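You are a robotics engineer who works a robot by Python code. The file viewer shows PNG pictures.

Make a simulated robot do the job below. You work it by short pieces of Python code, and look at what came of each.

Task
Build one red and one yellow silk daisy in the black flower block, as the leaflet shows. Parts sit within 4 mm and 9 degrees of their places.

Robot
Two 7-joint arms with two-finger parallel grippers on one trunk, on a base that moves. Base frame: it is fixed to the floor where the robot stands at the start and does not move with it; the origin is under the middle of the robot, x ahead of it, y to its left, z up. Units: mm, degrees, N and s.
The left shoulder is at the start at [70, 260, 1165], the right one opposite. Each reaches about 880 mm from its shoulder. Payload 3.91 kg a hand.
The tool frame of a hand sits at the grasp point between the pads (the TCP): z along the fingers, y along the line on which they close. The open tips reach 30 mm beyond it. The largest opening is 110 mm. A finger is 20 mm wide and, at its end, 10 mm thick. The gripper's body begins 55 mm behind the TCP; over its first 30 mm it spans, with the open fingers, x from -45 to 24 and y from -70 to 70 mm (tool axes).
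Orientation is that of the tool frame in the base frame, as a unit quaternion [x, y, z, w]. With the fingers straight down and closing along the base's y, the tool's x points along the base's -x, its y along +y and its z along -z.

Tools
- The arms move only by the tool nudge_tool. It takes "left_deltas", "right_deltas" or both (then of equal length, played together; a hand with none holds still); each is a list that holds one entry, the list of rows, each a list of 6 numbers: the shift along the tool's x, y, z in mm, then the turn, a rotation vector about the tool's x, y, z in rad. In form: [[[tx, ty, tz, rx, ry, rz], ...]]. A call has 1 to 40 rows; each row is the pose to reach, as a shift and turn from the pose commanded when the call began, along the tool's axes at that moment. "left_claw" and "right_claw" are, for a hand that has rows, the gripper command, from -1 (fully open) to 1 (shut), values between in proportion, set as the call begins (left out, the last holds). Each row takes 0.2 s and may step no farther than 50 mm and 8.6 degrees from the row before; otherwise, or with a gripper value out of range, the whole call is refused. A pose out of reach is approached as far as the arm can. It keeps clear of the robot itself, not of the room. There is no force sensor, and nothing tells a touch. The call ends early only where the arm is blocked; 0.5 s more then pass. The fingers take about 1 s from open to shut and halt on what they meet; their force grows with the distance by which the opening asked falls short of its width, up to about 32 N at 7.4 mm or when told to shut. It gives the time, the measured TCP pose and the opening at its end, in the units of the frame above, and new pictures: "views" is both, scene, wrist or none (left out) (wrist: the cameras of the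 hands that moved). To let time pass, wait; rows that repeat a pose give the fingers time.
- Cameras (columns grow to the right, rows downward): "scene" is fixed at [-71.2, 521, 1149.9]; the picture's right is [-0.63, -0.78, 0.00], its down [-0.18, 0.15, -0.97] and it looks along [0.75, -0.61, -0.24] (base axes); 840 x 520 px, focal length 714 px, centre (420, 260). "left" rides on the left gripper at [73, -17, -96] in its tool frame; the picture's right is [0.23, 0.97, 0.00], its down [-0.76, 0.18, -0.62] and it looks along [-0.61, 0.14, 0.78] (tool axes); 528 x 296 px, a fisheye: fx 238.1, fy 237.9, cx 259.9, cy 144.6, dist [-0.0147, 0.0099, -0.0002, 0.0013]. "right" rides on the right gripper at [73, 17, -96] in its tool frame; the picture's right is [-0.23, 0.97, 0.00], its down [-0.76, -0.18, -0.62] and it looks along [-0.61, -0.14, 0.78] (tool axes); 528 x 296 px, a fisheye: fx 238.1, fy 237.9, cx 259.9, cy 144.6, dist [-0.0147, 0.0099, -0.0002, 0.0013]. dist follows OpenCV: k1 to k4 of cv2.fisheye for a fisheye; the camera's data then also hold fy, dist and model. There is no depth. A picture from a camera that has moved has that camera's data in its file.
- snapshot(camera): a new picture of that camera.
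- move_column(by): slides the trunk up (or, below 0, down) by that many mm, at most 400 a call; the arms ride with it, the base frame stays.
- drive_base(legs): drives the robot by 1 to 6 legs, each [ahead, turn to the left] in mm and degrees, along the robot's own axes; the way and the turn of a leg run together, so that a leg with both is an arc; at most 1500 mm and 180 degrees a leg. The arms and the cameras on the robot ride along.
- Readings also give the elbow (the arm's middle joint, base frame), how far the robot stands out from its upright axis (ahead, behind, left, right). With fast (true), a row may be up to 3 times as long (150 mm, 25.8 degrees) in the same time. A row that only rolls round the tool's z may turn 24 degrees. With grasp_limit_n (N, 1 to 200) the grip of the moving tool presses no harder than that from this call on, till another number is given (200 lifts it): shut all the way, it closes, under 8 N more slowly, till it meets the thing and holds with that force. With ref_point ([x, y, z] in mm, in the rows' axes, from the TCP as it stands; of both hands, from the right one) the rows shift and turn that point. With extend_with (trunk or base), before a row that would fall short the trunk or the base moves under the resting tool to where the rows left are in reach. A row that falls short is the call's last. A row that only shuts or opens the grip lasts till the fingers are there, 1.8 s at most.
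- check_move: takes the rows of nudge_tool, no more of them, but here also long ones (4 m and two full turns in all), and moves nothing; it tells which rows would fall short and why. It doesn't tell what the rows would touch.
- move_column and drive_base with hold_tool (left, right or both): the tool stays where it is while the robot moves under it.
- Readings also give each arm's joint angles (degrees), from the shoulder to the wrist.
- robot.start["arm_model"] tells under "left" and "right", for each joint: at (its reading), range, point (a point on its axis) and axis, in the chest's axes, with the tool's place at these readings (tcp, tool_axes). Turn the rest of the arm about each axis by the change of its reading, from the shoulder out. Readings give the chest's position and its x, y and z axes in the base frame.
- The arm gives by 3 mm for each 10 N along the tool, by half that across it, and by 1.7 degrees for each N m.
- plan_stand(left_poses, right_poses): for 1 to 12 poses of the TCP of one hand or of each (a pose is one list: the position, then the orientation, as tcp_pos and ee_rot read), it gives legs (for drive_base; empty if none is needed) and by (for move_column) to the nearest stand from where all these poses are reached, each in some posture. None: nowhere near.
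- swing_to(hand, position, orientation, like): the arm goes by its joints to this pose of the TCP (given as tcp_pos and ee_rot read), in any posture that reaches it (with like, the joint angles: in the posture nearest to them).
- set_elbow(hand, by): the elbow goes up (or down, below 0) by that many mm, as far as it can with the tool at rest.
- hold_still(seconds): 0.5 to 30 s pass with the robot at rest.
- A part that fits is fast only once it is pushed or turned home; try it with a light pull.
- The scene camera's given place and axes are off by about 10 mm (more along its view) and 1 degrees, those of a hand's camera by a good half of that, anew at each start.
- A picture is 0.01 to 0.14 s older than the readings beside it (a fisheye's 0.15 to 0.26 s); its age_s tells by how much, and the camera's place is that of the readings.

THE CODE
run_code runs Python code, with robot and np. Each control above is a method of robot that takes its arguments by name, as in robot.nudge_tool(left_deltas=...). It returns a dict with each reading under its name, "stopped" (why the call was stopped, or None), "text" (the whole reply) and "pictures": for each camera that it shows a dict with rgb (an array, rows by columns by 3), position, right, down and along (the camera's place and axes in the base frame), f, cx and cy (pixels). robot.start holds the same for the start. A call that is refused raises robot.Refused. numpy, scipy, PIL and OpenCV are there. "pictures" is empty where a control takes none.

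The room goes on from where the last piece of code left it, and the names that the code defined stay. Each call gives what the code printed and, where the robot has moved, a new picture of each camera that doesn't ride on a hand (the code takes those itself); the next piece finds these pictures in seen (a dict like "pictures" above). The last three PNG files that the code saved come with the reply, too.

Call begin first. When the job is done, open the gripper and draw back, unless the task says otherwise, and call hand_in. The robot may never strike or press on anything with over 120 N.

Request:
begin()

```text
The code runs in /workdir/runs/start0.
time_s: 0.0
left_tcp_pos: [545.8, 99.0, 1134.4]
left_ee_rot: [0.0, 1.0, -0.001, 0.0]
left_grip_width: 110.0
left_joint angles: [127.1, 7.5, -109.4, 80.2, -83.6, 38.4, 158.5]
left_elbow: [379.2, 283.3, 1384.1]
right_tcp_pos: [436.0, -356.3, 1090.4]
right_ee_rot: [0.0, 1.0, 0.0, 0.0]
right_grip_width: 110.1
right_joint angles: [137.9, 48.9, -119.4, 118.8, -83.6, 30.2, 153.5]
right_elbow: [263.1, -525.4, 1355.2]
trunk travel left (down, up): [-675.0, 265.0]
robot x, y, heading: [-1.6, -0.2, 0.1]
stands out: [598.0, 284.0, 355.0, 605.0]
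chest position: [1.0, -0.8, 1164.4]
chest axes: [[1.0, 0.0, -0.0002], [0.0, 1.0, 0.0001], [0.0002, -0.0001, 1.0]]
at 0 s; pictures: scene
```

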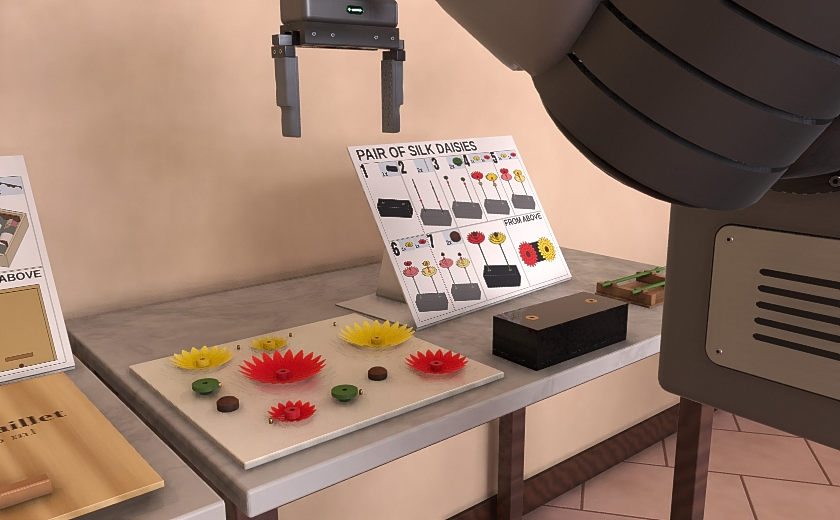

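```python
from PIL import Image
import json
print(robot.start.keys())
print(robot.start['arm_model'])
def save(p,name,scale=1,crop=None):
    im=Image.fromarray(p['rgb'])
    if crop: im=im.crop(crop)
    if scale!=1: im=im.resize((int(im.width*scale),int(im.height*scale)),Image.LANCZOS)
    im.save(name)
s=robot.snapshot(camera='scene')
p=s['pictures']['scene']
print({k:v for k,v in p.items() if k!='rgb'})
save(p,'a.png',5,(340,125,585,335))
l=robot.snapshot(camera='left')['pictures']['left']
r=robot.snapshot(camera='right')['pictures']['right']
print({k:v for k,v in l.items() if k!='rgb'})
save(l,'l.png',2.5);save(r,'r.png',2.5)
```

```text
dict_keys(['stopped', 'text', 'time_s', 'left_tcp_pos', 'left_ee_rot', 'left_grip_width', 'left_joint angles', 'left_elbow', 'right_tcp_pos', 'right_ee_rot', 'right_grip_width', 'right_joint angles', 'right_elbow', 'trunk travel left (down, up)', 'robot x, y, heading', 'stands out', 'chest position', 'chest axes', 'pictures', 'arm_model'])
{'left': {'at': [127.08, 7.49, -109.41, 80.23, -83.65, 38.44, 158.49], 'range': [[-66.0, 170.0], [-23.0, 147.0], [-147.0, 147.0], [2.0, 144.0], [-84.0, 84.0], [-115.0, 115.0], [-172.0, 172.0]], 'point': [[69.8, 188.0, 0.1], [69.8, 260.3, 0.0], [159.6, 275.1, 67.9], [378.3, 280.7, 220.4], [500.3, 80.9, 219.6], [545.2, 98.5, 158.8], [545.2, 98.5, 103.8]], 'axis': [[0.0, -1.0, 0.0001], [-0.6031, 0.0001, 0.7977], [-0.7909, -0.1305, -0.5979], [0.5342, 0.3293, -0.7786], [-0.7287, -0.2874, -0.6216], [-0.3667, 0.9303, -0.0002], [0.0001, 0.0003, 1.0]], 'slides': [False, False, False, False, False, False, False], 'tcp': [545.2, 98.5, -31.2], 'tool_axes': [[-1.0, 0.0, 0.0001], [0.0, 1.0, -0.0003], [-0.0001, -0.0003, -1.0]]}, 'right': {'at': [137.88, 48.95, -119.4, 118.8, -83.65, 30.2, 153.55], 'range': [[-66.0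, 170.0], [-23.0, 147.0], [-147.0, 147.0], [2.0, 144.0], [-84.0, 84.0], [-115.0, 115.0], [-172.0, 172.0]], 'point': [[69.8, -187.6, 0.1], [69.8, -260.0, 0.1], [119.8, -345.6, 55.4], [261.4, -527.6, 189.4], [399.8, -338.8, 182.7], [434.7, -356.3, 115.7], [434.7, -356.3, 60.7]], 'axis': [[0.0, -1.0, 0.0001], [0.7419, -0.0001, -0.6705], [0.4404, -0.754, 0.4874], [-0.3981, 0.3225, 0.8588], [0.7736, -0.3851, 0.5033], [0.446, 0.895, -0.0006], [-0.0001, -0.0006, -1.0]], 'slides': [False, False, False, False, False, False, False], 'tcp': [434.7, -356.4, -74.3], 'tool_axes': [[-1.0, 0.0006, 0.0001], [0.0006, 1.0, -0.0006], [-0.0001, -0.0006, -1.0]]}}
{'position': array([ -71.2,  521. , 1149.9]), 'right': array([-0.6305, -0.7762,  0.    ]), 'down': array([-0.1837,  0.1492, -0.9716]), 'along': array([ 0.7542, -0.6126, -0.2366]), 'f': 714.3, 'cx': 420.0, 'cy': 260.0, 'age_s': 0.081}
{'position': array([ 472.8,   79.8, 1229.6]), 'right': array([-0.2291,  0.9733,  0.002 ]), 'down': array([0.7624, 0.1782, 0.6222]), 'along': array([ 0.6052,  0.1441, -0.7829]), 'f': 238.1, 'cx': 259.9, 'cy': 144.6, 'fy': 237.9, 'dist': array([-0.0147,  0.0099, -0.0002,  0.0013]), 'model': 'fisheye', 'age_s': 0.225}
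at 0 s; pictures: a.png, l.png, r.png
```

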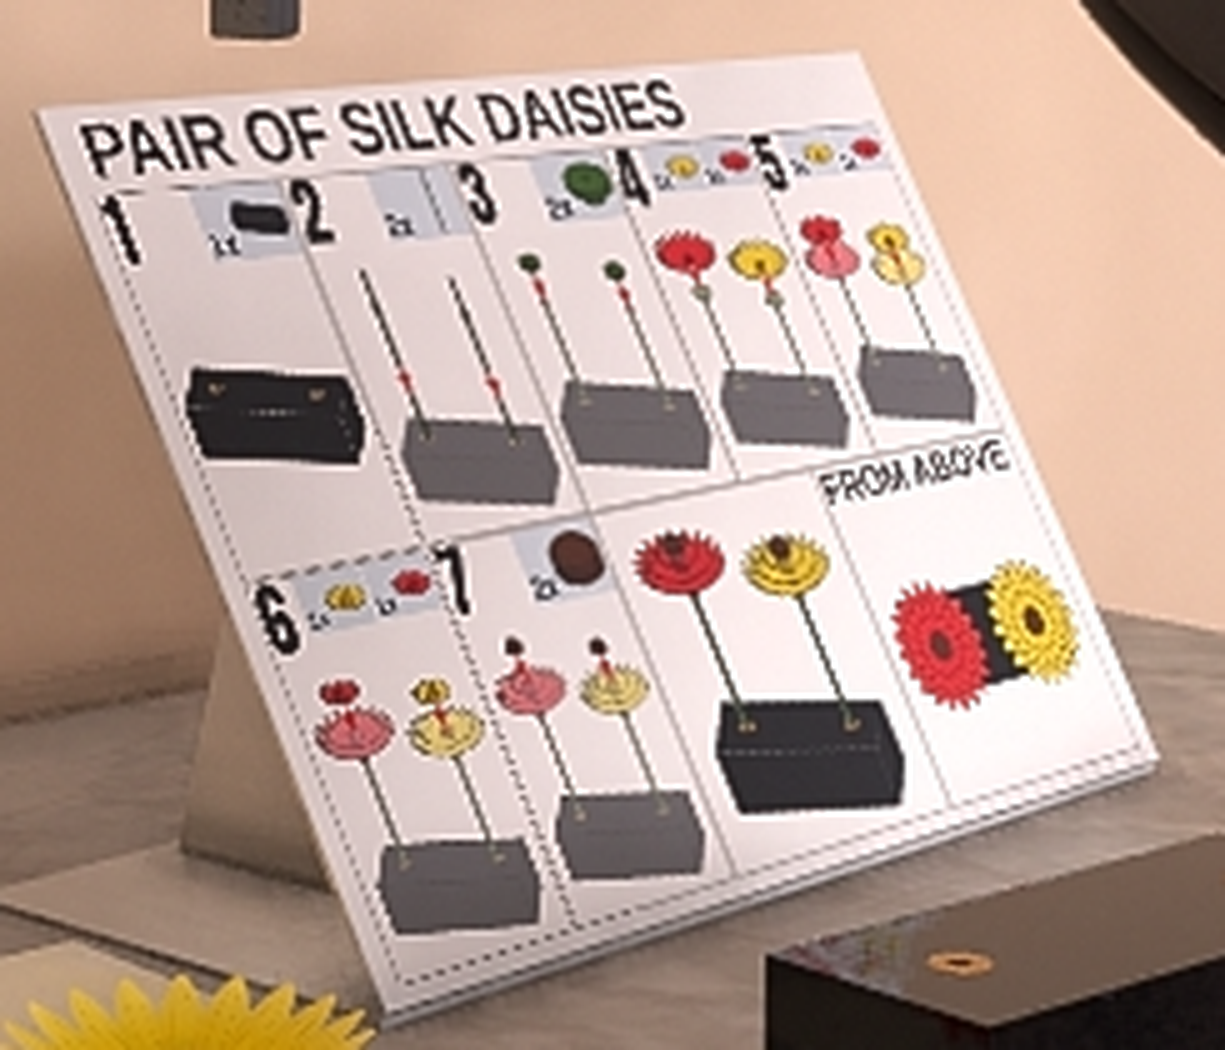

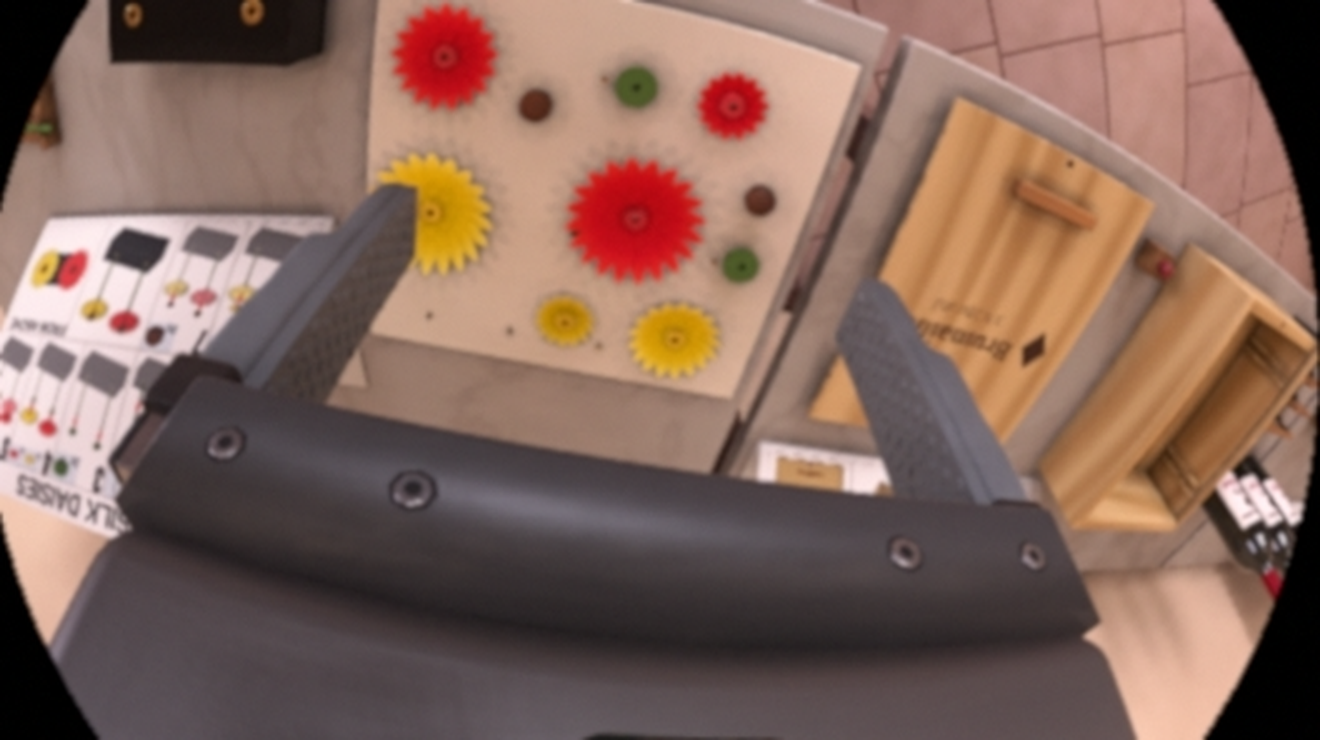

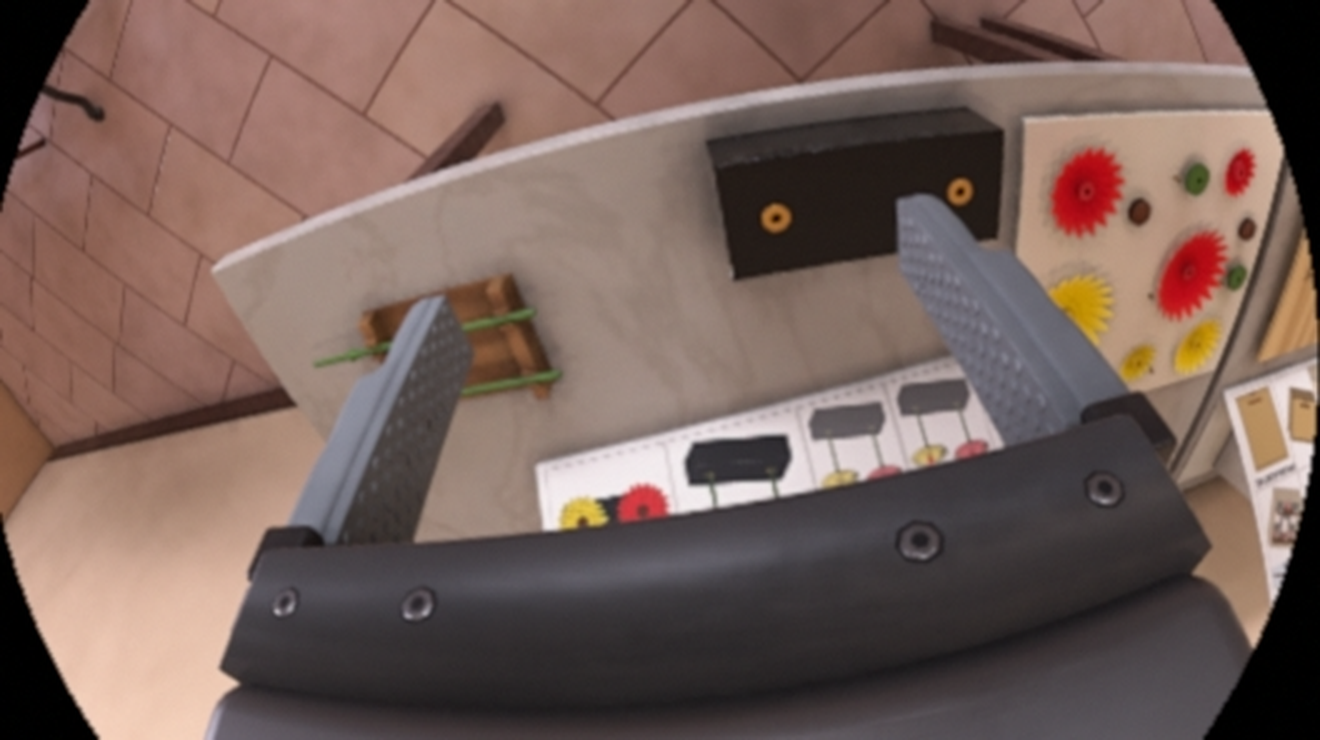

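```python
import time, cv2
from scipy.spatial.transform import Rotation as Rot
from scipy.optimize import least_squares
def camR(p): return np.array([p['right'],p['down'],p['along']],float)
def ray(p,u,v):
    if p.get('model')=='fisheye':
        x=(u-p['cx'])/p['f']; y=(v-p['cy'])/p['fy']
        td=np.hypot(x,y); k=p['dist']; t=td
        for _ in range(20):
            t=td/(1+k[0]*t**2+k[1]*t**4+k[2]*t**6+k[3]*t**8)
        d=np.array([np.sin(t)*x/max(td,1e-9),np.sin(t)*y/max(td,1e-9),np.cos(t)])
    else:
        d=np.array([(u-p['cx'])/p['f'],(v-p['cy'])/p['f'],1.]); d/=np.linalg.norm(d)
    d=camR(p).T@d
    return np.array(p['position'],float), d/np.linalg.norm(d)
def proj(p,X):
    X=np.asarray(X,float)
    c=(X-p['position'])@camR(p).T
    if p.get('model')=='fisheye':
        r=np.hypot(c[...,0],c[...,1]); t=np.arctan2(r,c[...,2]); k=p['dist']
        td=t*(1+k[0]*t**2+k[1]*t**4+k[2]*t**6+k[3]*t**8)
        s=td/np.maximum(r,1e-9)
        return np.stack([p['cx']+p['f']*c[...,0]*s,p['cy']+p['fy']*c[...,1]*s],-1)
    return np.stack([p['cx']+p['f']*c[...,0]/c[...,2],p['cy']+p['f']*c[...,1]/c[...,2]],-1)
def tri(obs):
    A=np.zeros((3,3));b=np.zeros(3);rs=[]
    for p,u,v in obs:
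        o,d=ray(p,u,v);M=np.eye(3)-np.outer(d,d);A+=M;b+=M@o;rs.append((o,M))
    X=np.linalg.solve(A,b)
    return X.round(1),[round(float(np.linalg.norm(M@(X-o))),1) for o,M in rs]
def onz(p,u,v,z):
    o,d=ray(p,u,v); return (o+d*(z-o[2])/d[2]).round(1)
S0=p;L0=l;R0=r
k=2.5
print('hole L',tri([(S0,532,317),(R0,960/k,190/k),(L0,252/k,11/k)]))
print('hole R',tri([(S0,590,301),(R0,775/k,217/k),(L0,133/k,14/k)]))
print('red mid',tri([(S0,436,363),(R0,1086/k,191/k),(L0,445/k,56/k)]))
print('red big',tri([(S0,282,370),(R0,1190/k,272/k),(L0,635/k,218/k)]))
print('red small',tri([(S0,292,407),(R0,1240/k,172/k),(L0,733/k,104/k)]))
print('yel big',tri([(S0,376,336),(L0,430/k,212/k)]))
print('yel mid',tri([(S0,203,359),(R0,1197/k,346/k),(L0,674/k,339/k)]))
print('yel small',tri([(S0,269,343),(R0,1138/k,361/k),(L0,565/k,321/k)]))
print('green1',tri([(S0,344,389),(R0,1196/k,178/k),(L0,636/k,87/k)]))
print('green2',tri([(S0,205,383),(R0,1236/k,276/k),(L0,741/k,265/k)]))
print('brown1',tri([(S0,377,370),(R0,1139/k,211/k),(L0,536/k,104/k)]))
print('brown2',tri([(S0,228,400),(R0,1247/k,229/k),(L0,760/k,199/k)]))
print('tray corner',tri([(S0,503,373),(R0,1024/k,118/k)]))
print('tray corner2',tri([(S0,245,462),(L0,860/k,67/k)]))
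print('leaflet bl',tri([(S0,417,328),(L0,332/k,217/k)]))
print('leaflet br',tri([(S0,572,278),(L0,50/k,217/k),(R0,537/k,463/k)]))
print('leaflet tl',tri([(S0,348,147),(L0,115/k,535/k)]))
print(s['text'])
```

```text
hole L (array([ 531. , -172.9,  855.1]), [10.6, 2.8, 9.9])
hole R (array([ 530.9, -297.4,  853.1]), [11.7, 3.2, 9.7])
red mid (array([563.3, -33.8, 815.1]), [11.1, 3.2, 11.9])
red big (array([663.4, 127.6, 814.2]), [11.1, 5.9, 14.4])
red small (array([558.4, 172.6, 815.1]), [10.8, 4.7, 12.6])
yel big (array([697.4, -39.3, 808.1]), [12.2, 12.2])
yel mid (array([769.5, 186.1, 811.4]), [9.1, 7.6, 14.2])
yel small (array([771.7,  90.1, 810.5]), [10.4, 6.3, 14.4])
green1 (array([562. , 103.6, 816. ]), [11.2, 4.9, 12.2])
green2 (array([683.2, 218.8, 813. ]), [9.5, 6.1, 13.0])
brown1 (array([590.1,  36.7, 813. ]), [11.7, 3.6, 12.2])
brown2 (array([625.8, 215.9, 811.1]), [10.2, 5.3, 13.0])
tray corner (array([505.8, -85.5, 800. ]), [4.5, 4.5])
tray corner2 (array([507.6, 254.6, 798.2]), [9.4, 9.4])
leaflet bl (array([ 723.6, -135.7,  793.6]), [13.3, 13.3])
leaflet br (array([ 761.8, -546. ,  799. ]), [13.5, 12.3, 2.3])
leaflet tl (array([ 742.5,  -81.4, 1098.1]), [63.3, 63.3])
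taken
at 0 s; pictures: none, as the robot has not moved
```

```python
ST={'r':robot.start}
def upd(r):
    ST['r']=r; return r
def pose(h,r=None):
    r=r or ST['r']
    return np.array(r[h+'_tcp_pos'],float), Rot.from_quat(r[h+'_ee_rot']).as_matrix()
RD=np.array([[-1,0,0],[0,1,0],[0,0,-1.]])
def Rz(a): return Rot.from_euler('z',a,degrees=True).as_matrix()
def Ry(a): return Rot.from_euler('y',a,degrees=True).as_matrix()
def Rx(a): return Rot.from_euler('x',a,degrees=True).as_matrix()
def ori(yaw=0,tilt=0,roll=0):
    # tilt>0: fingers swing toward +x (before yaw)
    return Rz(yaw)@Ry(-tilt)@RD@Rz(roll)
def rows_to(h,P,R=None,step=30,astep=6,r=None):
    p0,R0_=pose(h,r)
    R=R0_ if R is None else R
    d=R0_.T@(np.array(P,float)-p0); rv=Rot.from_matrix(R0_.T@R).as_rotvec()
    n=int(max(1,np.ceil(np.linalg.norm(d)/step),np.ceil(np.degrees(np.linalg.norm(rv))/astep)))
    return [list(map(float,np.r_[d,rv]*(i+1)/n)) for i in range(n)]
def show(h):
    p_,R_=pose(h); r=ST['r']
    print(h,p_,'z',R_[:,2].round(3),'y',R_[:,1].round(3),'w',r[h+'_grip_width'],'J',r[h+'_joint angles'],'stop',r['stopped'])
def go(h,P,R=None,step=30,astep=6,claw=None,v=True,**kw):
    rows=rows_to(h,P,R,step,astep)
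    if len(rows)>40:
        n=len(rows); rows=[list(map(float,np.array(rows[-1])*(i+1)/40)) for i in range(40)]
    a={h+'_deltas':[rows]}
    if claw is not None: a[h+'_claw']=claw
    r=upd(robot.nudge_tool(**a,**kw))
    if v or r['stopped']: show(h)
    return r
def chk(h,P,R=None):
    rows=rows_to(h,P,R,50,8)[:40]
    print(robot.check_move(**{h+'_deltas':[rows]})['text'])
SHOTS=[]
def shot(h,name=None,scale=2.5,rot=True):
    r=robot.snapshot(camera=h); p=dict(r['pictures'][h])
    if h!='scene':
        p['tp'],p['tR']=pose(h); p['w']=ST['r'][h+'_grip_width']
    p['h']=h; SHOTS.append(p); p['id']=len(SHOTS)-1
    if name:
        im=Image.fromarray(p['rgb']); im=im.resize((int(im.width*scale),int(im.height*scale)),Image.LANCZOS)
        if rot and h!='scene': im=im.rotate(180)
        im.save(name)
    print('shot',p['id'],h)
    return p
upd(robot.hold_still(seconds=0.5))
print(ST['r']['text'])
chk('right',[560,-340,1030],ori(0,35))
go('right',[560,-340,1030],ori(0,35))
print(ST['r']['text'])
a=shot('right','r.png')
```

```text
time_s: 0.5
left_tcp_pos: [545.8, 99.0, 1134.4]
left_ee_rot: [0.0, 1.0, -0.001, 0.0]
left_grip_width: 110.0
left_joint angles: [127.1, 7.5, -109.4, 80.2, -83.6, 38.4, 158.5]
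left_elbow: [379.2, 283.3, 1384.1]
right_tcp_pos: [436.0, -356.3, 1090.4]
right_ee_rot: [0.0, 1.0, 0.0, 0.0]
right_grip_width: 110.1
right_joint angles: [137.9, 48.9, -119.4, 118.8, -83.6, 30.2, 153.6]
right_elbow: [263.1, -525.4, 1355.2]
trunk travel left (down, up): [-675.0, 265.0]
robot x, y, heading: [-1.6, -0.2, 0.1]
stands out: [598.0, 284.0, 355.0, 605.0]
chest position: [1.0, -0.8, 1164.4]
chest axes: [[1.0, 0.0, -0.0002], [0.0, 1.0, 0.0001], [0.0002, -0.0001, 1.0]]
every row is in reach
right [ 557.4 -338.7 1029.6] z [ 0.572 -0.004 -0.82 ] y [ 0.003  1.    -0.003] w 110.1 J [125.6, 50.4, -122.0, 121.6, -62.5, -15.5, 157.1] stop None
time_s: 2.2
left_tcp_pos: [546.1, 99.0, 1134.2]
left_ee_rot: [0.0, 1.0, -0.001, 0.0]
left_grip_width: 110.0
left_joint angles: [127.0, 7.5, -109.4, 80.2, -83.6, 38.4, 158.5]
left_elbow: [377.4, 278.9, 1385.1]
right_tcp_pos: [557.4, -338.7, 1029.6]
right_ee_rot: [0.001, 0.954, -0.002, 0.3]
right_grip_width: 110.1
right_joint angles: [125.6, 50.4, -122.0, 121.6, -62.5, -15.5, 157.1]
right_elbow: [290.4, -533.5, 1307.1]
right joints allow a turn about the tool's z of: [10.0, -330.0]
trunk travel left (down, up): [-675.0, 265.0]
robot x, y, heading: [-1.6, -0.2, 0.1]
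stands out: [598.0, 284.0, 355.0, 613.0]
chest position: [-0.6, -0.5, 1166.0]
chest axes: [[1.0, 0.0, -0.0003], [0.0, 1.0, 0.0], [0.0003, 0.0, 1.0]]
shot 0 right
at 2 s; pictures: scene, r.png
```

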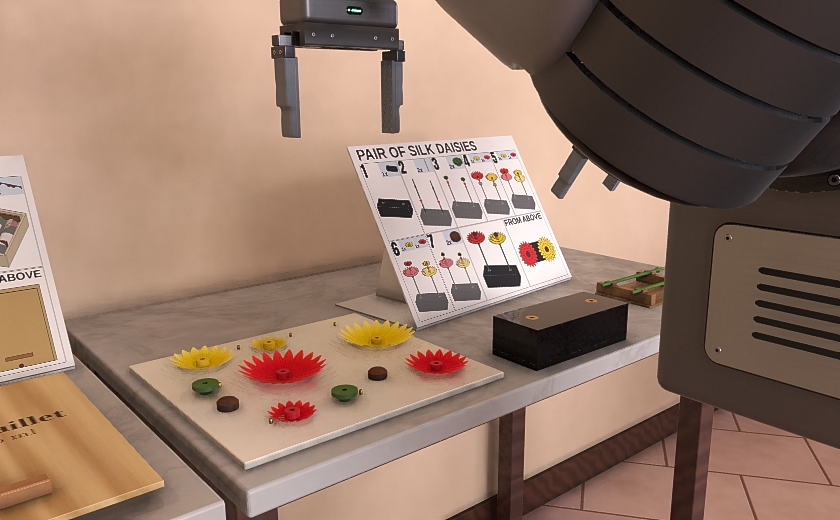

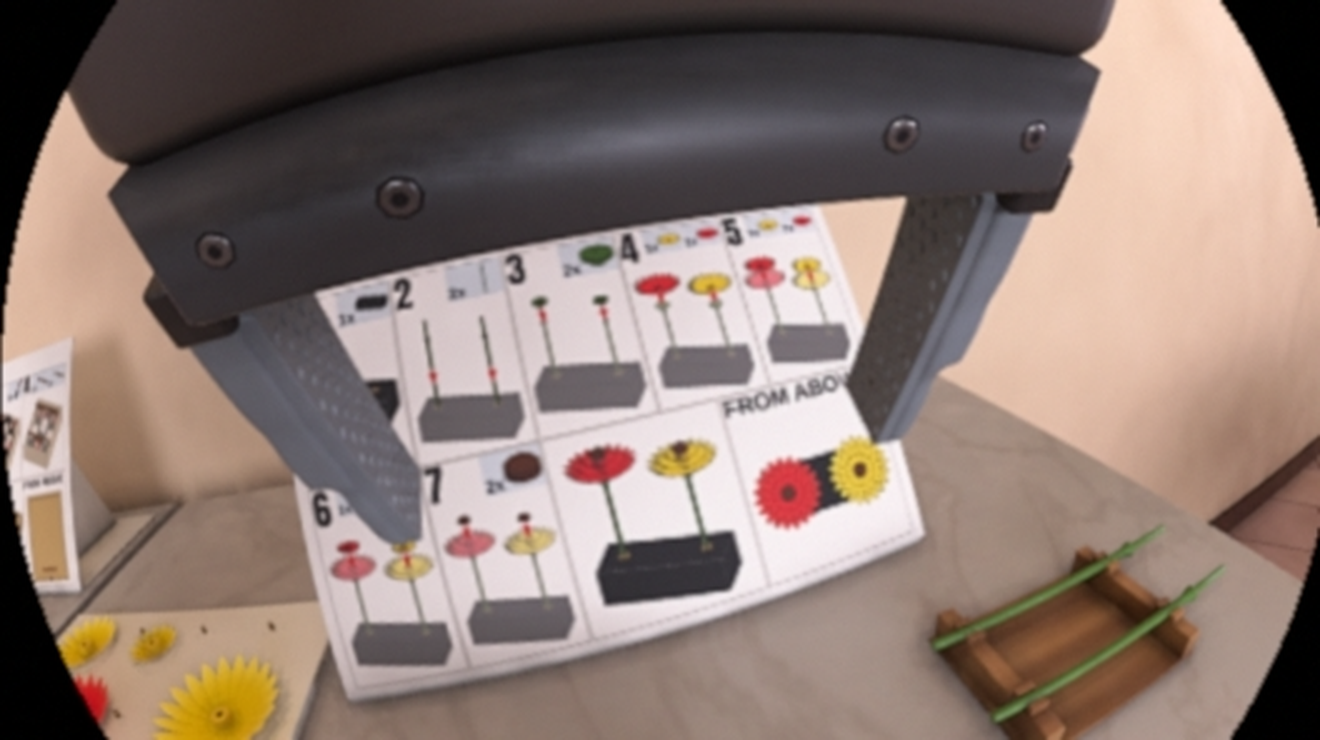

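```python
def U(p,x,y,s=2.5): # from rotated, enlarged picture
    return (p,(528*s-x)/s-0.5,(296*s-y)/s-0.5)
print(tri([U(a,352,700),(S0,417,328)]))
print(tri([U(a,925,537),(S0,572,278),(R0,537/k,463/k)]))
print('4',tri([U(a,630,248),(S0,466.5,160)]))
print('2',tri([U(a,403,295),(S0,403,167.5)]))
print('red',tri([U(a,788,493),(S0,528,254),(R0,643/k,511/k)]))
print('stem near L',tri([U(a,997,716),(R0,532/k,313/k)]))
print('stem near tip',tri([U(a,1222,567),(R0,315/k,363/k)]))
print('stem far L',tri([U(a,936,645),(R0,558/k,375/k)]))
print(onz(*U(a,1162,529),830))
```

```text
(array([ 727.1, -121.6,  794.6]), [0.0, 0.0])
(array([ 784.5, -560.1,  786.1]), [6.2, 3.0, 5.7])
4 (array([ 894.9, -373.5, 1026.4]), [8.0, 8.0])
2 (array([ 865.4, -203.4, 1025.8]), [6.7, 6.7])
red (array([ 805.9, -451.4,  847.2]), [4.9, 1.2, 4.0])
stem near L (array([ 580.9, -480.9,  825.1]), [1.5, 1.5])
stem near tip (array([ 581.2, -692. ,  826.8]), [3.0, 3.0])
stem far L (array([ 640.2, -479.4,  827.7]), [1.4, 1.4])
[ 642.3 -690.2  830. ]
at 2 s; pictures: none, as the robot has not moved
```

```python
go('right',[745,-245,1000],ori(0,40))
b=shot('right','a.png')
go('right',[765,-400,1000],ori(0,40))
c=shot('right','b.png')
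go('right',[715,-400,905],ori(0,40))
d=shot('right','c.png')
```

```text
right [ 746.8 -244.1 1000.9] z [ 0.641 -0.003 -0.767] y [ 0.003  1.    -0.001] w 110.1 J [109.0, 25.5, -118.9, 79.6, -49.7, -12.1, 144.7] stop None
shot 1 right
right [ 766.  -399.3  999.6] z [ 0.645  0.005 -0.765] y [-0.     1.     0.006] w 110.1 J [108.5, 37.7, -123.0, 69.1, -40.9, -1.2, 126.4] stop None
shot 2 right
right [ 716.6 -400.3  903.8] z [ 0.64   0.005 -0.769] y [-0.008  1.    -0.001] w 110.1 J [100.6, 44.4, -123.1, 81.8, -34.0, -13.5, 126.4] stop None
shot 3 right
at 8 s; pictures: scene, a.png, b.png, c.png
```

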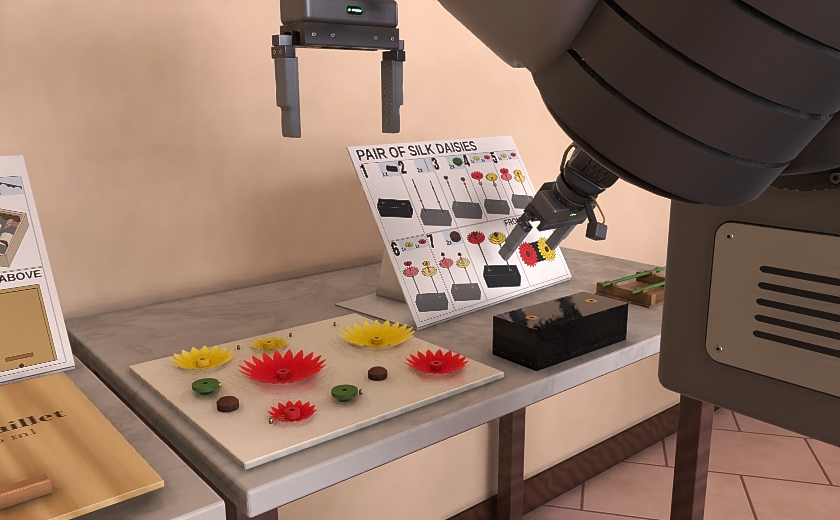

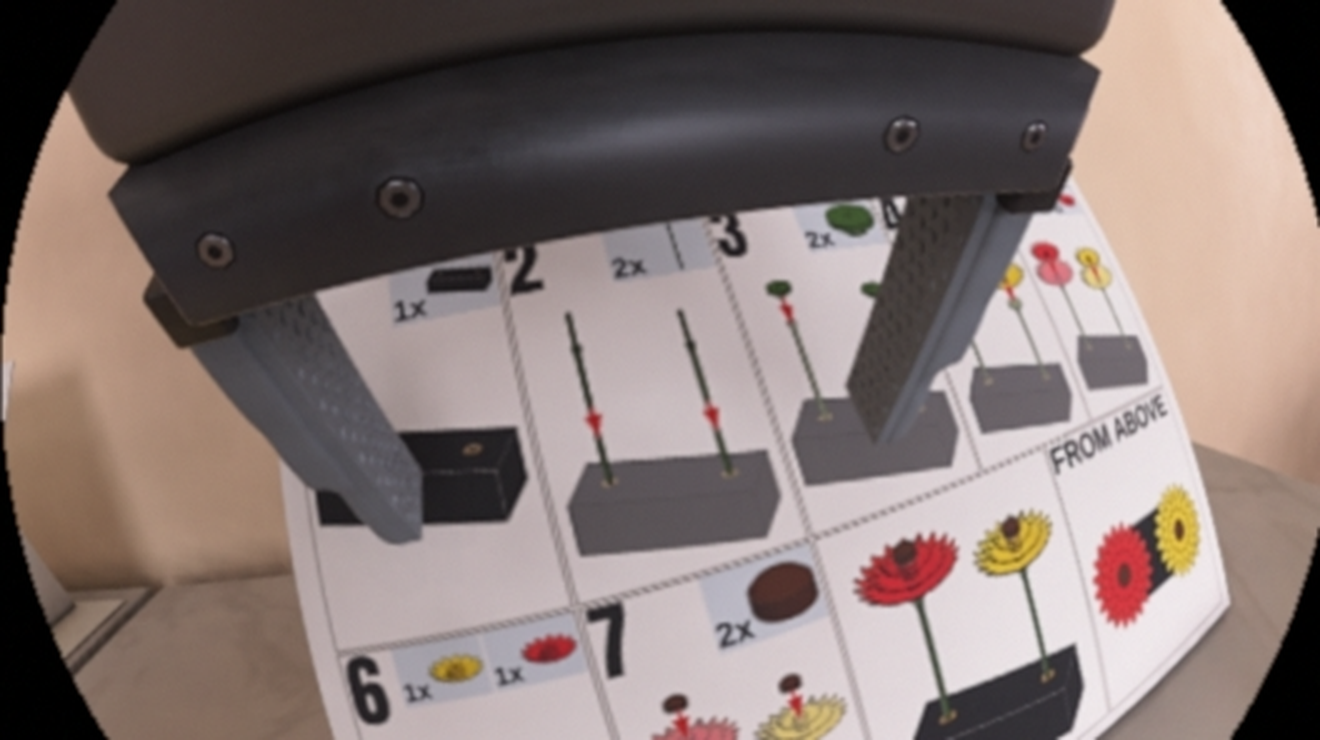

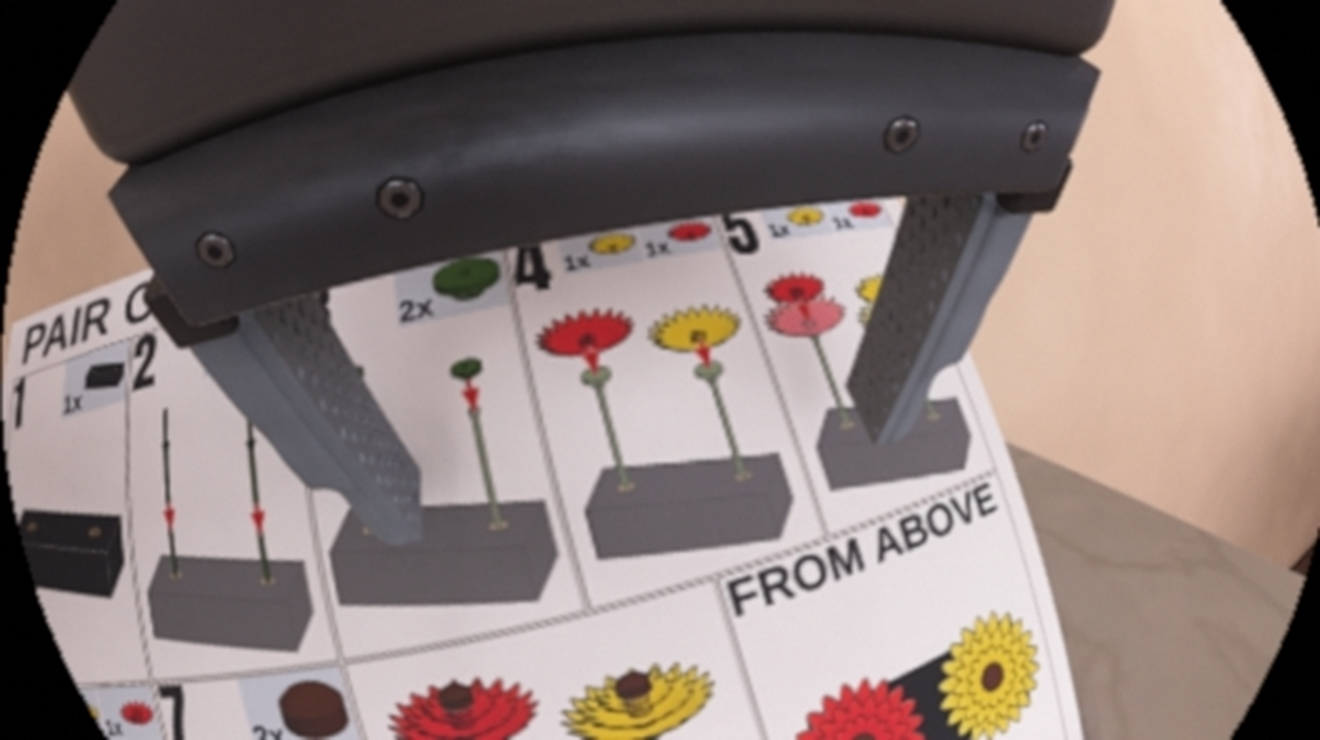

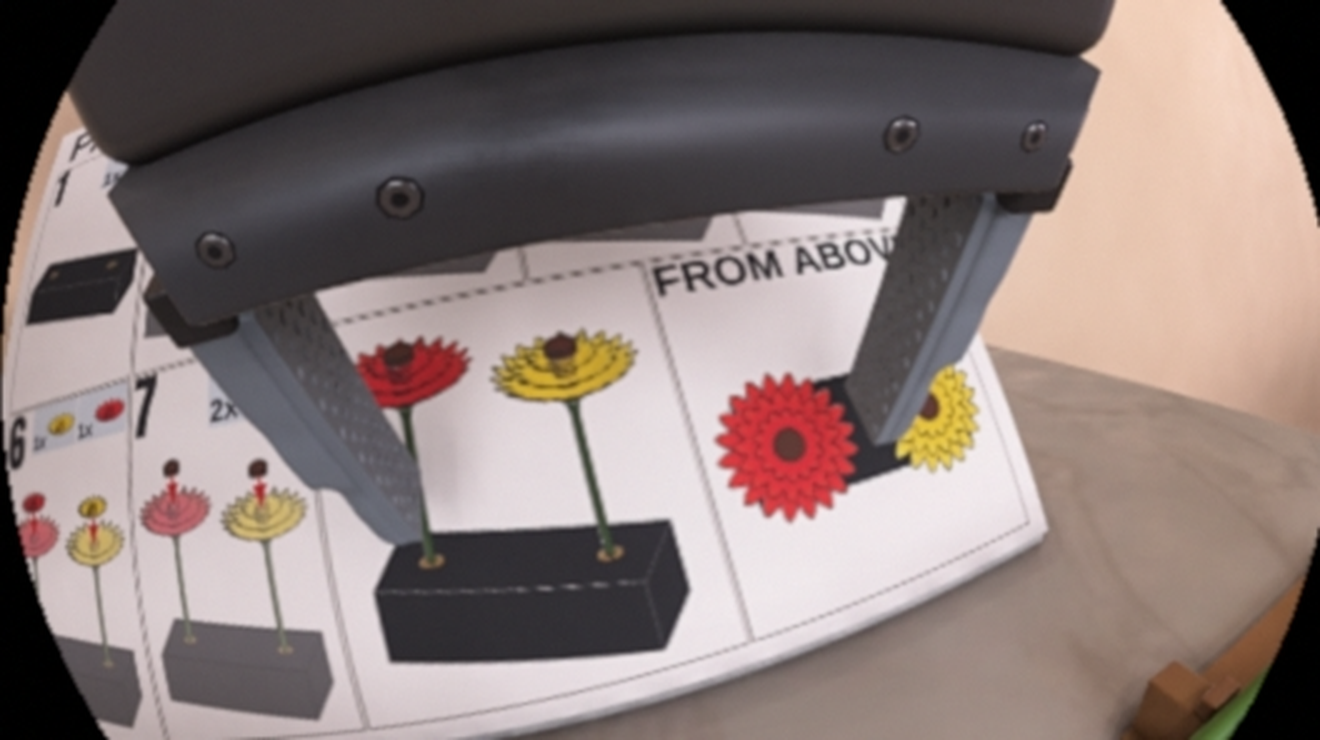

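```python
go('right',[620,-420,1000],ori(0,15))
go('right',[600,-585,930],ori(0,0))
shot('right','a.png')
go('right',[600,-560,930],ori(90,0))
shot('right','b.png')
go('right',[520,-240,950],ori(0,0))
shot('right','c.png')
```

```text
right [ 618.1 -420.8  998.2] z [ 0.266  0.004 -0.964] y [-0.001  1.     0.004] w 110.1 J [118.4, 45.5, -123.5, 86.2, -66.3, 10.7, 130.3] stop None
right [ 599.8 -586.4  933.2] z [ 0.002 -0.006 -1.   ] y [ 0.002  1.    -0.006] w 110.1 J [105.7, 38.3, -140.5, 40.8, -71.1, 38.0, 93.5] stop None
shot 4 right
right [ 598.8 -559.6  928.9] z [-0.007 -0.001 -1.   ] y [-1.     0.004  0.007] w 110.1 J [108.7, 39.6, -140.4, 50.8, -68.4, 34.8, 11.6] stop None
shot 5 right
right [ 522.3 -241.6  952.5] z [ 0.006  0.002 -1.   ] y [0.002 1.    0.002] w 110.1 J [111.1, 31.3, -114.6, 105.2, -72.3, 13.5, 162.3] stop None
shot 6 right
at 18 s; pictures: scene, a.png, b.png, c.png
```

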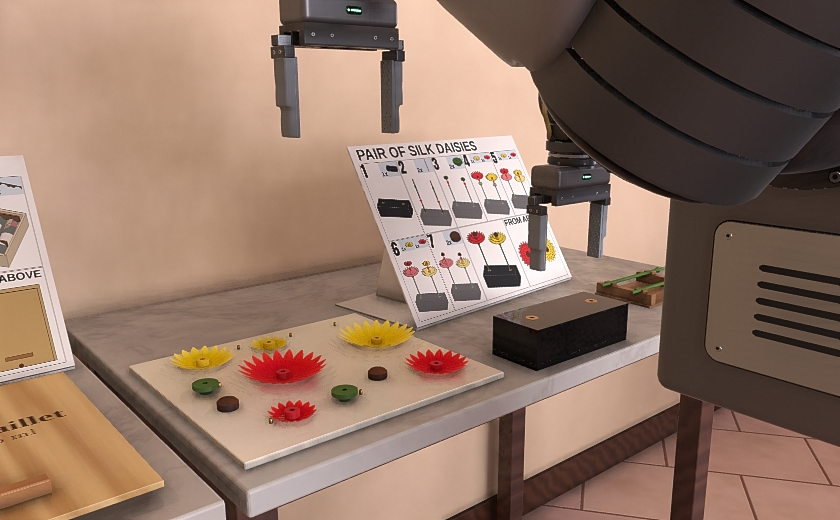

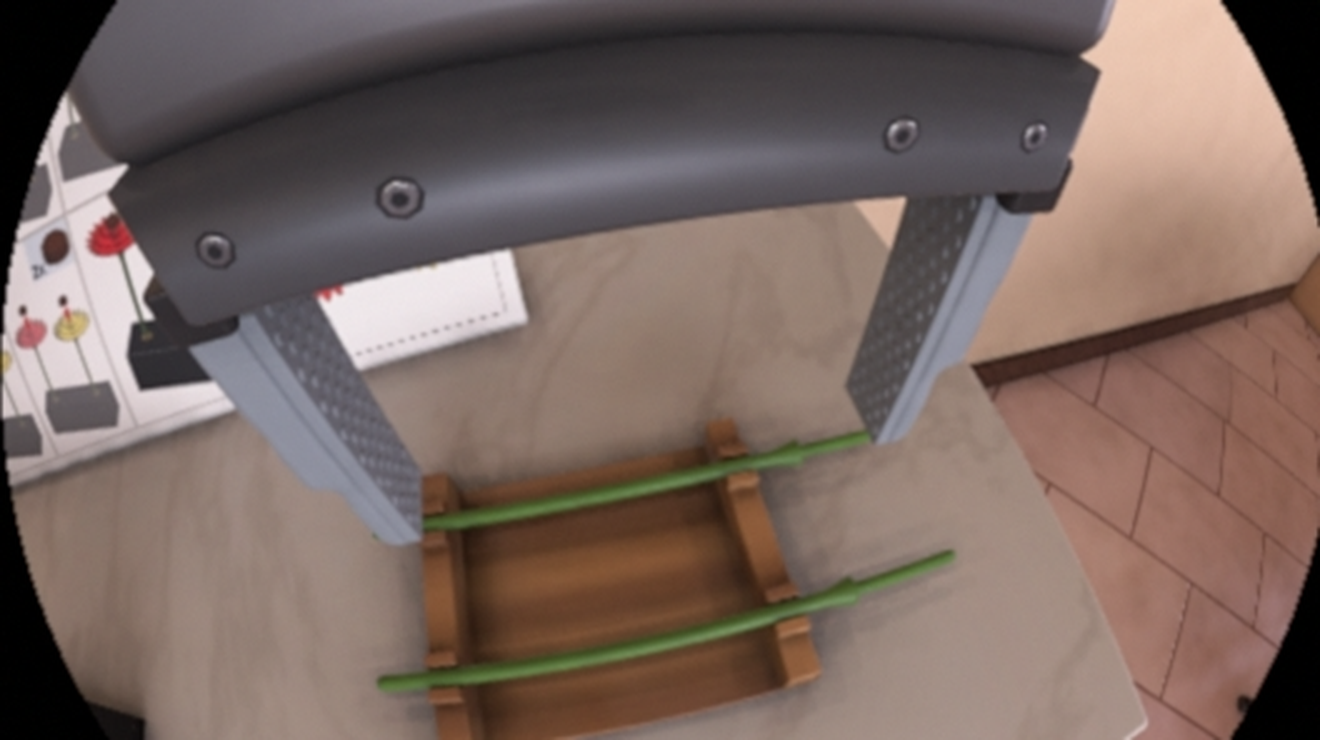

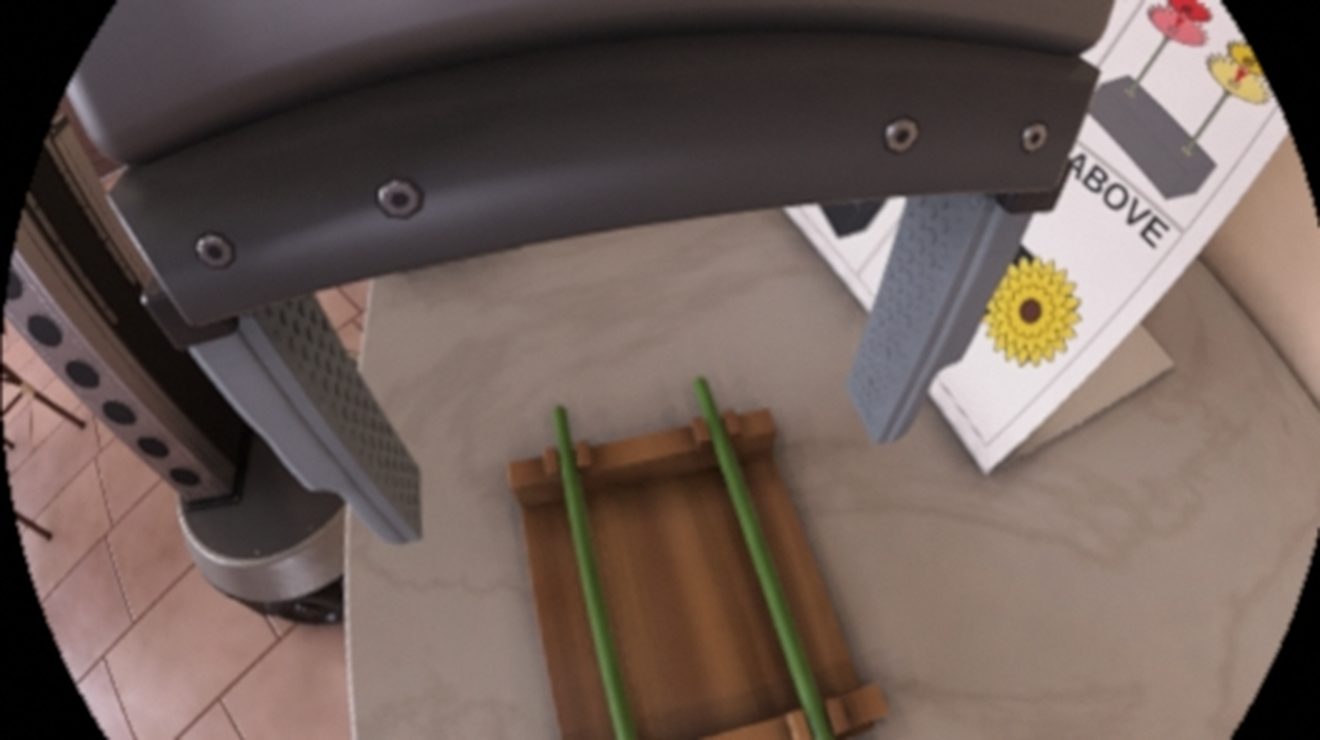

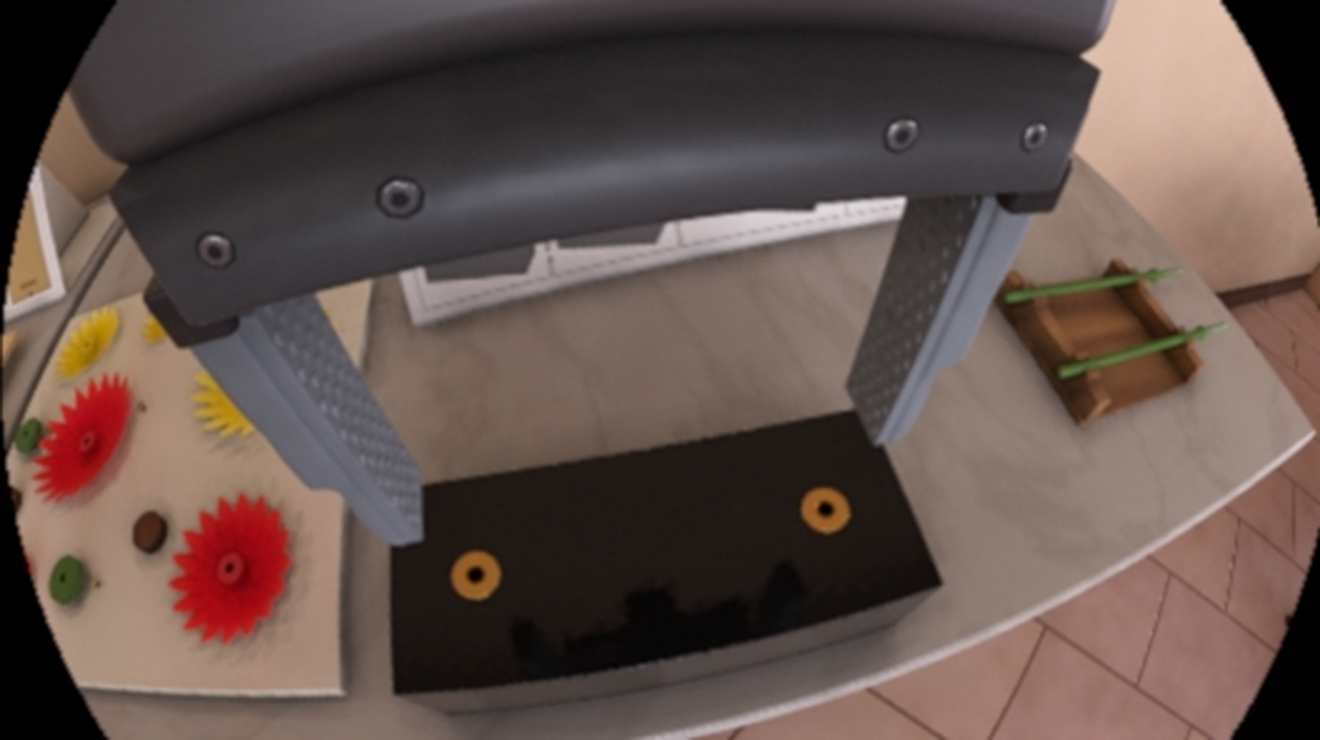

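```python
print(SHOTS[-1]['position'],SHOTS[-1]['along'])
for i in range(3):
    upd(robot.hold_still(seconds=0.5)); show('right'); print(ST['r']['chest position'],ST['r']['right_ee_rot'])
    q=robot.snapshot(camera='right')['pictures']['right']; print(q['position'],q['along'])
for q in SHOTS:
    print(q['tR'].T@(q['position']-q['tp']), (camR(q)@q['tR']).round(4).ravel())
print(robot.start['text'])
print([m for m in dir(robot) if not m.startswith('_')])
```

```text
[ 447.8 -224.7 1046.6] [ 0.6137 -0.1415 -0.7768]
right [ 522.7 -241.9  952.5] z [ 0.006  0.002 -1.   ] y [-0.     1.     0.002] w 110.1 J [111.1, 31.3, -114.6, 105.1, -72.2, 13.6, 162.1] stop None
[1.5, -0.0, 1167.8] [0.0, 1.0, 0.001, 0.003]
[ 449.2 -225.6 1046.5] [ 0.6145 -0.138  -0.7768]
right [ 521.9 -240.9  950.4] z [ 0.006  0.002 -1.   ] y [-0.     1.     0.002] w 110.1 J [111.1, 31.3, -114.6, 105.1, -72.2, 13.5, 162.0] stop None
[1.5, -0.1, 1167.8] [0.0, 1.0, 0.001, 0.003]
[ 449.5 -225.6 1046.2] [ 0.6145 -0.1378 -0.7768]
right [ 521.8 -240.9  950.4] z [ 0.006  0.002 -1.   ] y [-0.     1.     0.002] w 110.1 J [111.1, 31.3, -114.6, 105.1, -72.2, 13.5, 162.0] stop None
[1.5, -0.2, 1167.8] [0.0, 1.0, 0.001, 0.003]
[ 449.5 -225.6 1046.2] [ 0.6145 -0.1377 -0.7768]
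[ 71.22822209  15.72587257 -95.99467334] [-0.2244  0.9746 -0.0012 -0.7616 -0.1762 -0.6236 -0.6078 -0.139   0.7817]
[ 73.49044198  14.86246931 -97.38840764] [-0.2277  0.9738 -0.0014 -0.7632 -0.1794 -0.6208 -0.6047 -0.1404  0.7839]
[ 71.92007965  16.2933939  -96.2056519 ] [-0.2288  0.9734  0.0013 -0.7619 -0.1783 -0.6228 -0.606  -0.1435  0.7824]
[ 73.22036334  15.34647549 -96.60550751] [-0.2271  0.9739  0.001  -0.7612 -0.1769 -0.624  -0.6076 -0.1425  0.7814]
[ 71.74024096  15.68084011 -96.03988276] [-2.256e-01  9.742e-01  2.000e-04 -7.625e-01 -1.765e-01 -6.225e-01
 -6.064e-01 -1.407e-01  7.826e-01]
[ 73.90857032  16.58238411 -98.27984418] [-2.253e-01  9.743e-01 -9.000e-04 -7.606e-01 -1.765e-01 -6.249e-01
 -6.090e-01 -1.401e-01  7.807e-01]
[ 73.96800545  16.94014356 -94.51156387] [-2.269e-01  9.740e-01 -2.000e-04 -7.598e-01 -1.771e-01 -6.255e-01
 -6.093e-01 -1.418e-01  7.802e-01]
time_s: 0.0
left_tcp_pos: [545.8, 99.0, 1134.4]
left_ee_rot: [0.0, 1.0, -0.001, 0.0]
left_grip_width: 110.0
left_joint angles: [127.1, 7.5, -109.4, 80.2, -83.6, 38.4, 158.5]
left_elbow: [379.2, 283.3, 1384.1]
right_tcp_pos: [436.0, -356.3, 1090.4]
right_ee_rot: [0.0, 1.0, 0.0, 0.0]
right_grip_width: 110.1
right_joint angles: [137.9, 48.9, -119.4, 118.8, -83.6, 30.2, 153.5]
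right_elbow: [263.1, -525.4, 1355.2]
trunk travel left (down, up): [-675.0, 265.0]
robot x, y, heading: [-1.6, -0.2, 0.1]
stands out: [598.0, 284.0, 355.0, 605.0]
chest position: [1.0, -0.8, 1164.4]
chest axes: [[1.0, 0.0, -0.0002], [0.0, 1.0, 0.0001], [0.0002, -0.0001, 1.0]]
['Refused', 'start']
at 20 s; pictures: scene
```

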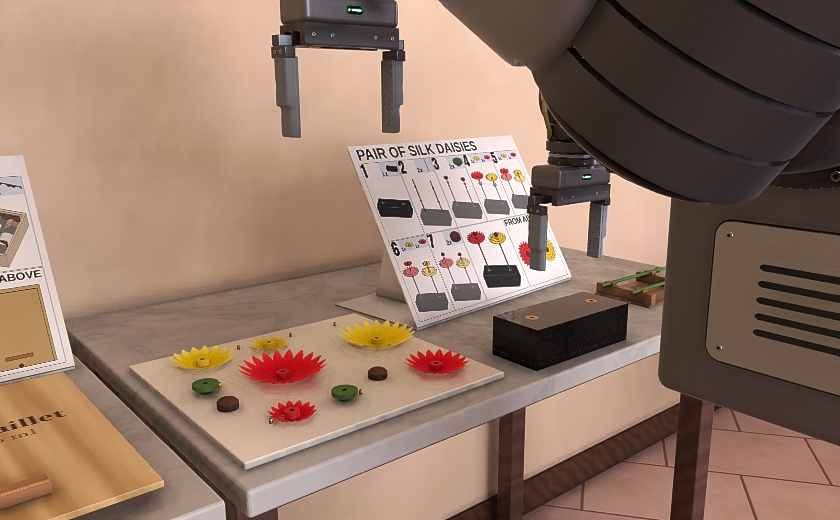

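```python
CMD={h:pose(h) for h in('left','right')}
CMD['left']=(CMD['left'][0],RD.copy())
LOG=[]
def rows_to(h,P,R=None,step=30,astep=6):
    p0,R0_=CMD[h]
    R=R0_ if R is None else R
    d=R0_.T@(np.array(P,float)-p0); rv=Rot.from_matrix(R0_.T@R).as_rotvec()
    n=int(min(40,max(1,np.ceil(np.linalg.norm(d)/step),np.ceil(np.degrees(np.linalg.norm(rv))/astep))))
    return [list(map(float,np.r_[d,rv]*(i+1)/n)) for i in range(n)]
def show(h):
    p_,R_=pose(h); r=ST['r']; c,Rc=CMD[h]
    print(h,'cmd',c.round(1),'err',(p_-c).round(1),np.degrees(Rot.from_matrix(R_@Rc.T).as_rotvec()).round(1),'w',r[h+'_grip_width'],'J',np.round(r[h+'_joint angles']).astype(int).tolist(),'stop',r['stopped'])
def go(h,P=None,R=None,step=30,astep=6,claw=None,v=True,pad=0,**kw):
    P=CMD[h][0] if P is None else np.array(P,float)
    R=CMD[h][1] if R is None else R
    rows=rows_to(h,P,R,step,astep); rows=(rows+[rows[-1]]*pad)[:40]
    a={h+'_deltas':[rows]}
    if claw is not None: a[h+'_claw']=claw
    r=upd(robot.nudge_tool(**a,**kw))
    CMD[h]=(P.copy(),R.copy())
    if v or r['stopped']: show(h)
    if r['stopped']:
        print(r['text']); CMD[h]=pose(h); raise RuntimeError('stopped')
    return r
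def rel(h,d,**kw): return go(h,CMD[h][0]+np.array(d,float),**kw)
def shot(h,name=None,scale=2.5,rot=True,settle=True,v=True):
    if settle: upd(robot.hold_still(seconds=0.6))
    r=robot.snapshot(camera=h); p=dict(r['pictures'][h])
    if h!='scene':
        p['tp'],p['tR']=pose(h); p['w']=ST['r'][h+'_grip_width']
    p['cmd']={k_:(CMD[k_][0].copy(),CMD[k_][1].copy()) for k_ in CMD}
    p['h']=h; SHOTS.append(p); p['id']=len(SHOTS)-1
    if name:
        im=Image.fromarray(p['rgb']); im=im.resize((int(im.width*scale),int(im.height*scale)),Image.LANCZOS)
        if rot and h!='scene': im=im.rotate(180)
        im.save(name)
    if v: print('shot',p['id'],h)
    return p
def sheet(ps,name,cols=3,s=1):
    ims=[cv2.resize(p['rgb'],None,fx=s,fy=s,interpolation=cv2.INTER_CUBIC)[::-1,::-1].copy() for p in ps]
    for im,p in zip(ims,ps): cv2.putText(im,str(p['id']),(5,20),0,0.7,(255,255,0),2)
    while len(ims)%cols: ims.append(np.zeros_like(ims[0]))
    Image.fromarray(np.vstack([np.hstack(ims[i:i+cols]) for i in range(0,len(ims),cols)])).save(name)
# move left hand a bit out of the way
go('left',[560,200,1130],RD)
n0=len(SHOTS)
shot('right')
for P,R in [([520,-200,930],ori(0,0)),([500,-130,950],ori(0,15)),([540,-120,930],ori(45,0)),([560,-130,950],ori(90,0)),([540,-180,930],ori(90,20)),([600,-150,950],ori(135,0)),([580,-160,950],ori(180,0)),([560,-130,960],ori(120,15)),([520,-200,960],ori(45,25)),([480,-230,930],ori(0,30)),([540,-230,1000],Rx(20)@ori(20,0)),([540,-160,970],Rx(-20)@ori(20,0))]:
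    go('right',P,R); shot('right',v=False)
sheet(SHOTS[n0:],'a.png')
```

```text
left cmd [ 560.  200. 1130.] err [-1.2  2.7  2.3] [-0.2  0.   0. ] w 110.0 J [134, 17, -125, 86, -73, 42, 153] stop None
shot 7 right
right cmd [ 520. -200.  930.] err [ 0.  -0.5  0.9] [0.1 0.3 0. ] w 110.1 J [108, 26, -114, 104, -71, 13, 166] stop None
right cmd [ 500. -130.  950.] err [ 13.1 -39.2 -10.6] [-0.1  8.8  0.7] w 110.1 J [100, 25, -98, 108, -83, 2, 172] stop None
right cmd [ 540. -120.  930.] err [  6.  -38.6 -15.5] [0.3 8.7 0.4] w 110.1 J [106, 15, -117, 86, -71, 25, 114] stop None
right cmd [ 560. -130.  950.] err [  9.1 -36.8 -17.7] [0.  8.8 0.8] w 110.1 J [110, 12, -126, 81, -66, 32, 66] stop None
right cmd [ 540. -180.  930.] err [  6.2 -37.9 -15. ] [0.  8.6 0.4] w 110.1 J [106, 33, -120, 92, -55, 30, 64] stop None
right cmd [ 600. -150.  950.] err [  8.5 -38.7 -25.6] [-0.   8.7  0.7] w 110.1 J [108, 9, -131, 69, -65, 38, 13] stop None
right cmd [ 580. -160.  950.] err [  7.8 -39.5 -22.6] [0.2 8.7 0.6] w 110.1 J [110, 13, -130, 76, -64, 35, -29] stop None
right cmd [ 560. -130.  960.] err [ 10.5 -41.1 -19.5] [0.2 8.7 0.4] w 110.1 J [105, 18, -116, 73, -71, 40, 26] stop None
right cmd [ 520. -200.  960.] err [ 12.5 -41.1 -15. ] [0.  9.  0.5] w 110.1 J [100, 46, -98, 109, -67, 6, 111] stop None
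right cmd [ 480. -230.  930.] err [ 10.5 -40.6  -7.8] [0.2 9.  0.8] w 110.1 J [96, 44, -95, 128, -84, -18, 173] stop None
right cmd [ 540. -230. 1000.] err [ 20.2 -39.  -17.5] [-0.1  8.8  0.9] w 110.1 J [110, 37, -113, 85, -71, 36, 121] stop None
right cmd [ 540. -160.  970.] err [ 13.9 -38.7 -14.7] [0.  9.  0.7] w 110.1 J [115, 3, -133, 83, -77, 32, 135] stop None
at 52 s; pictures: scene, a.png
```

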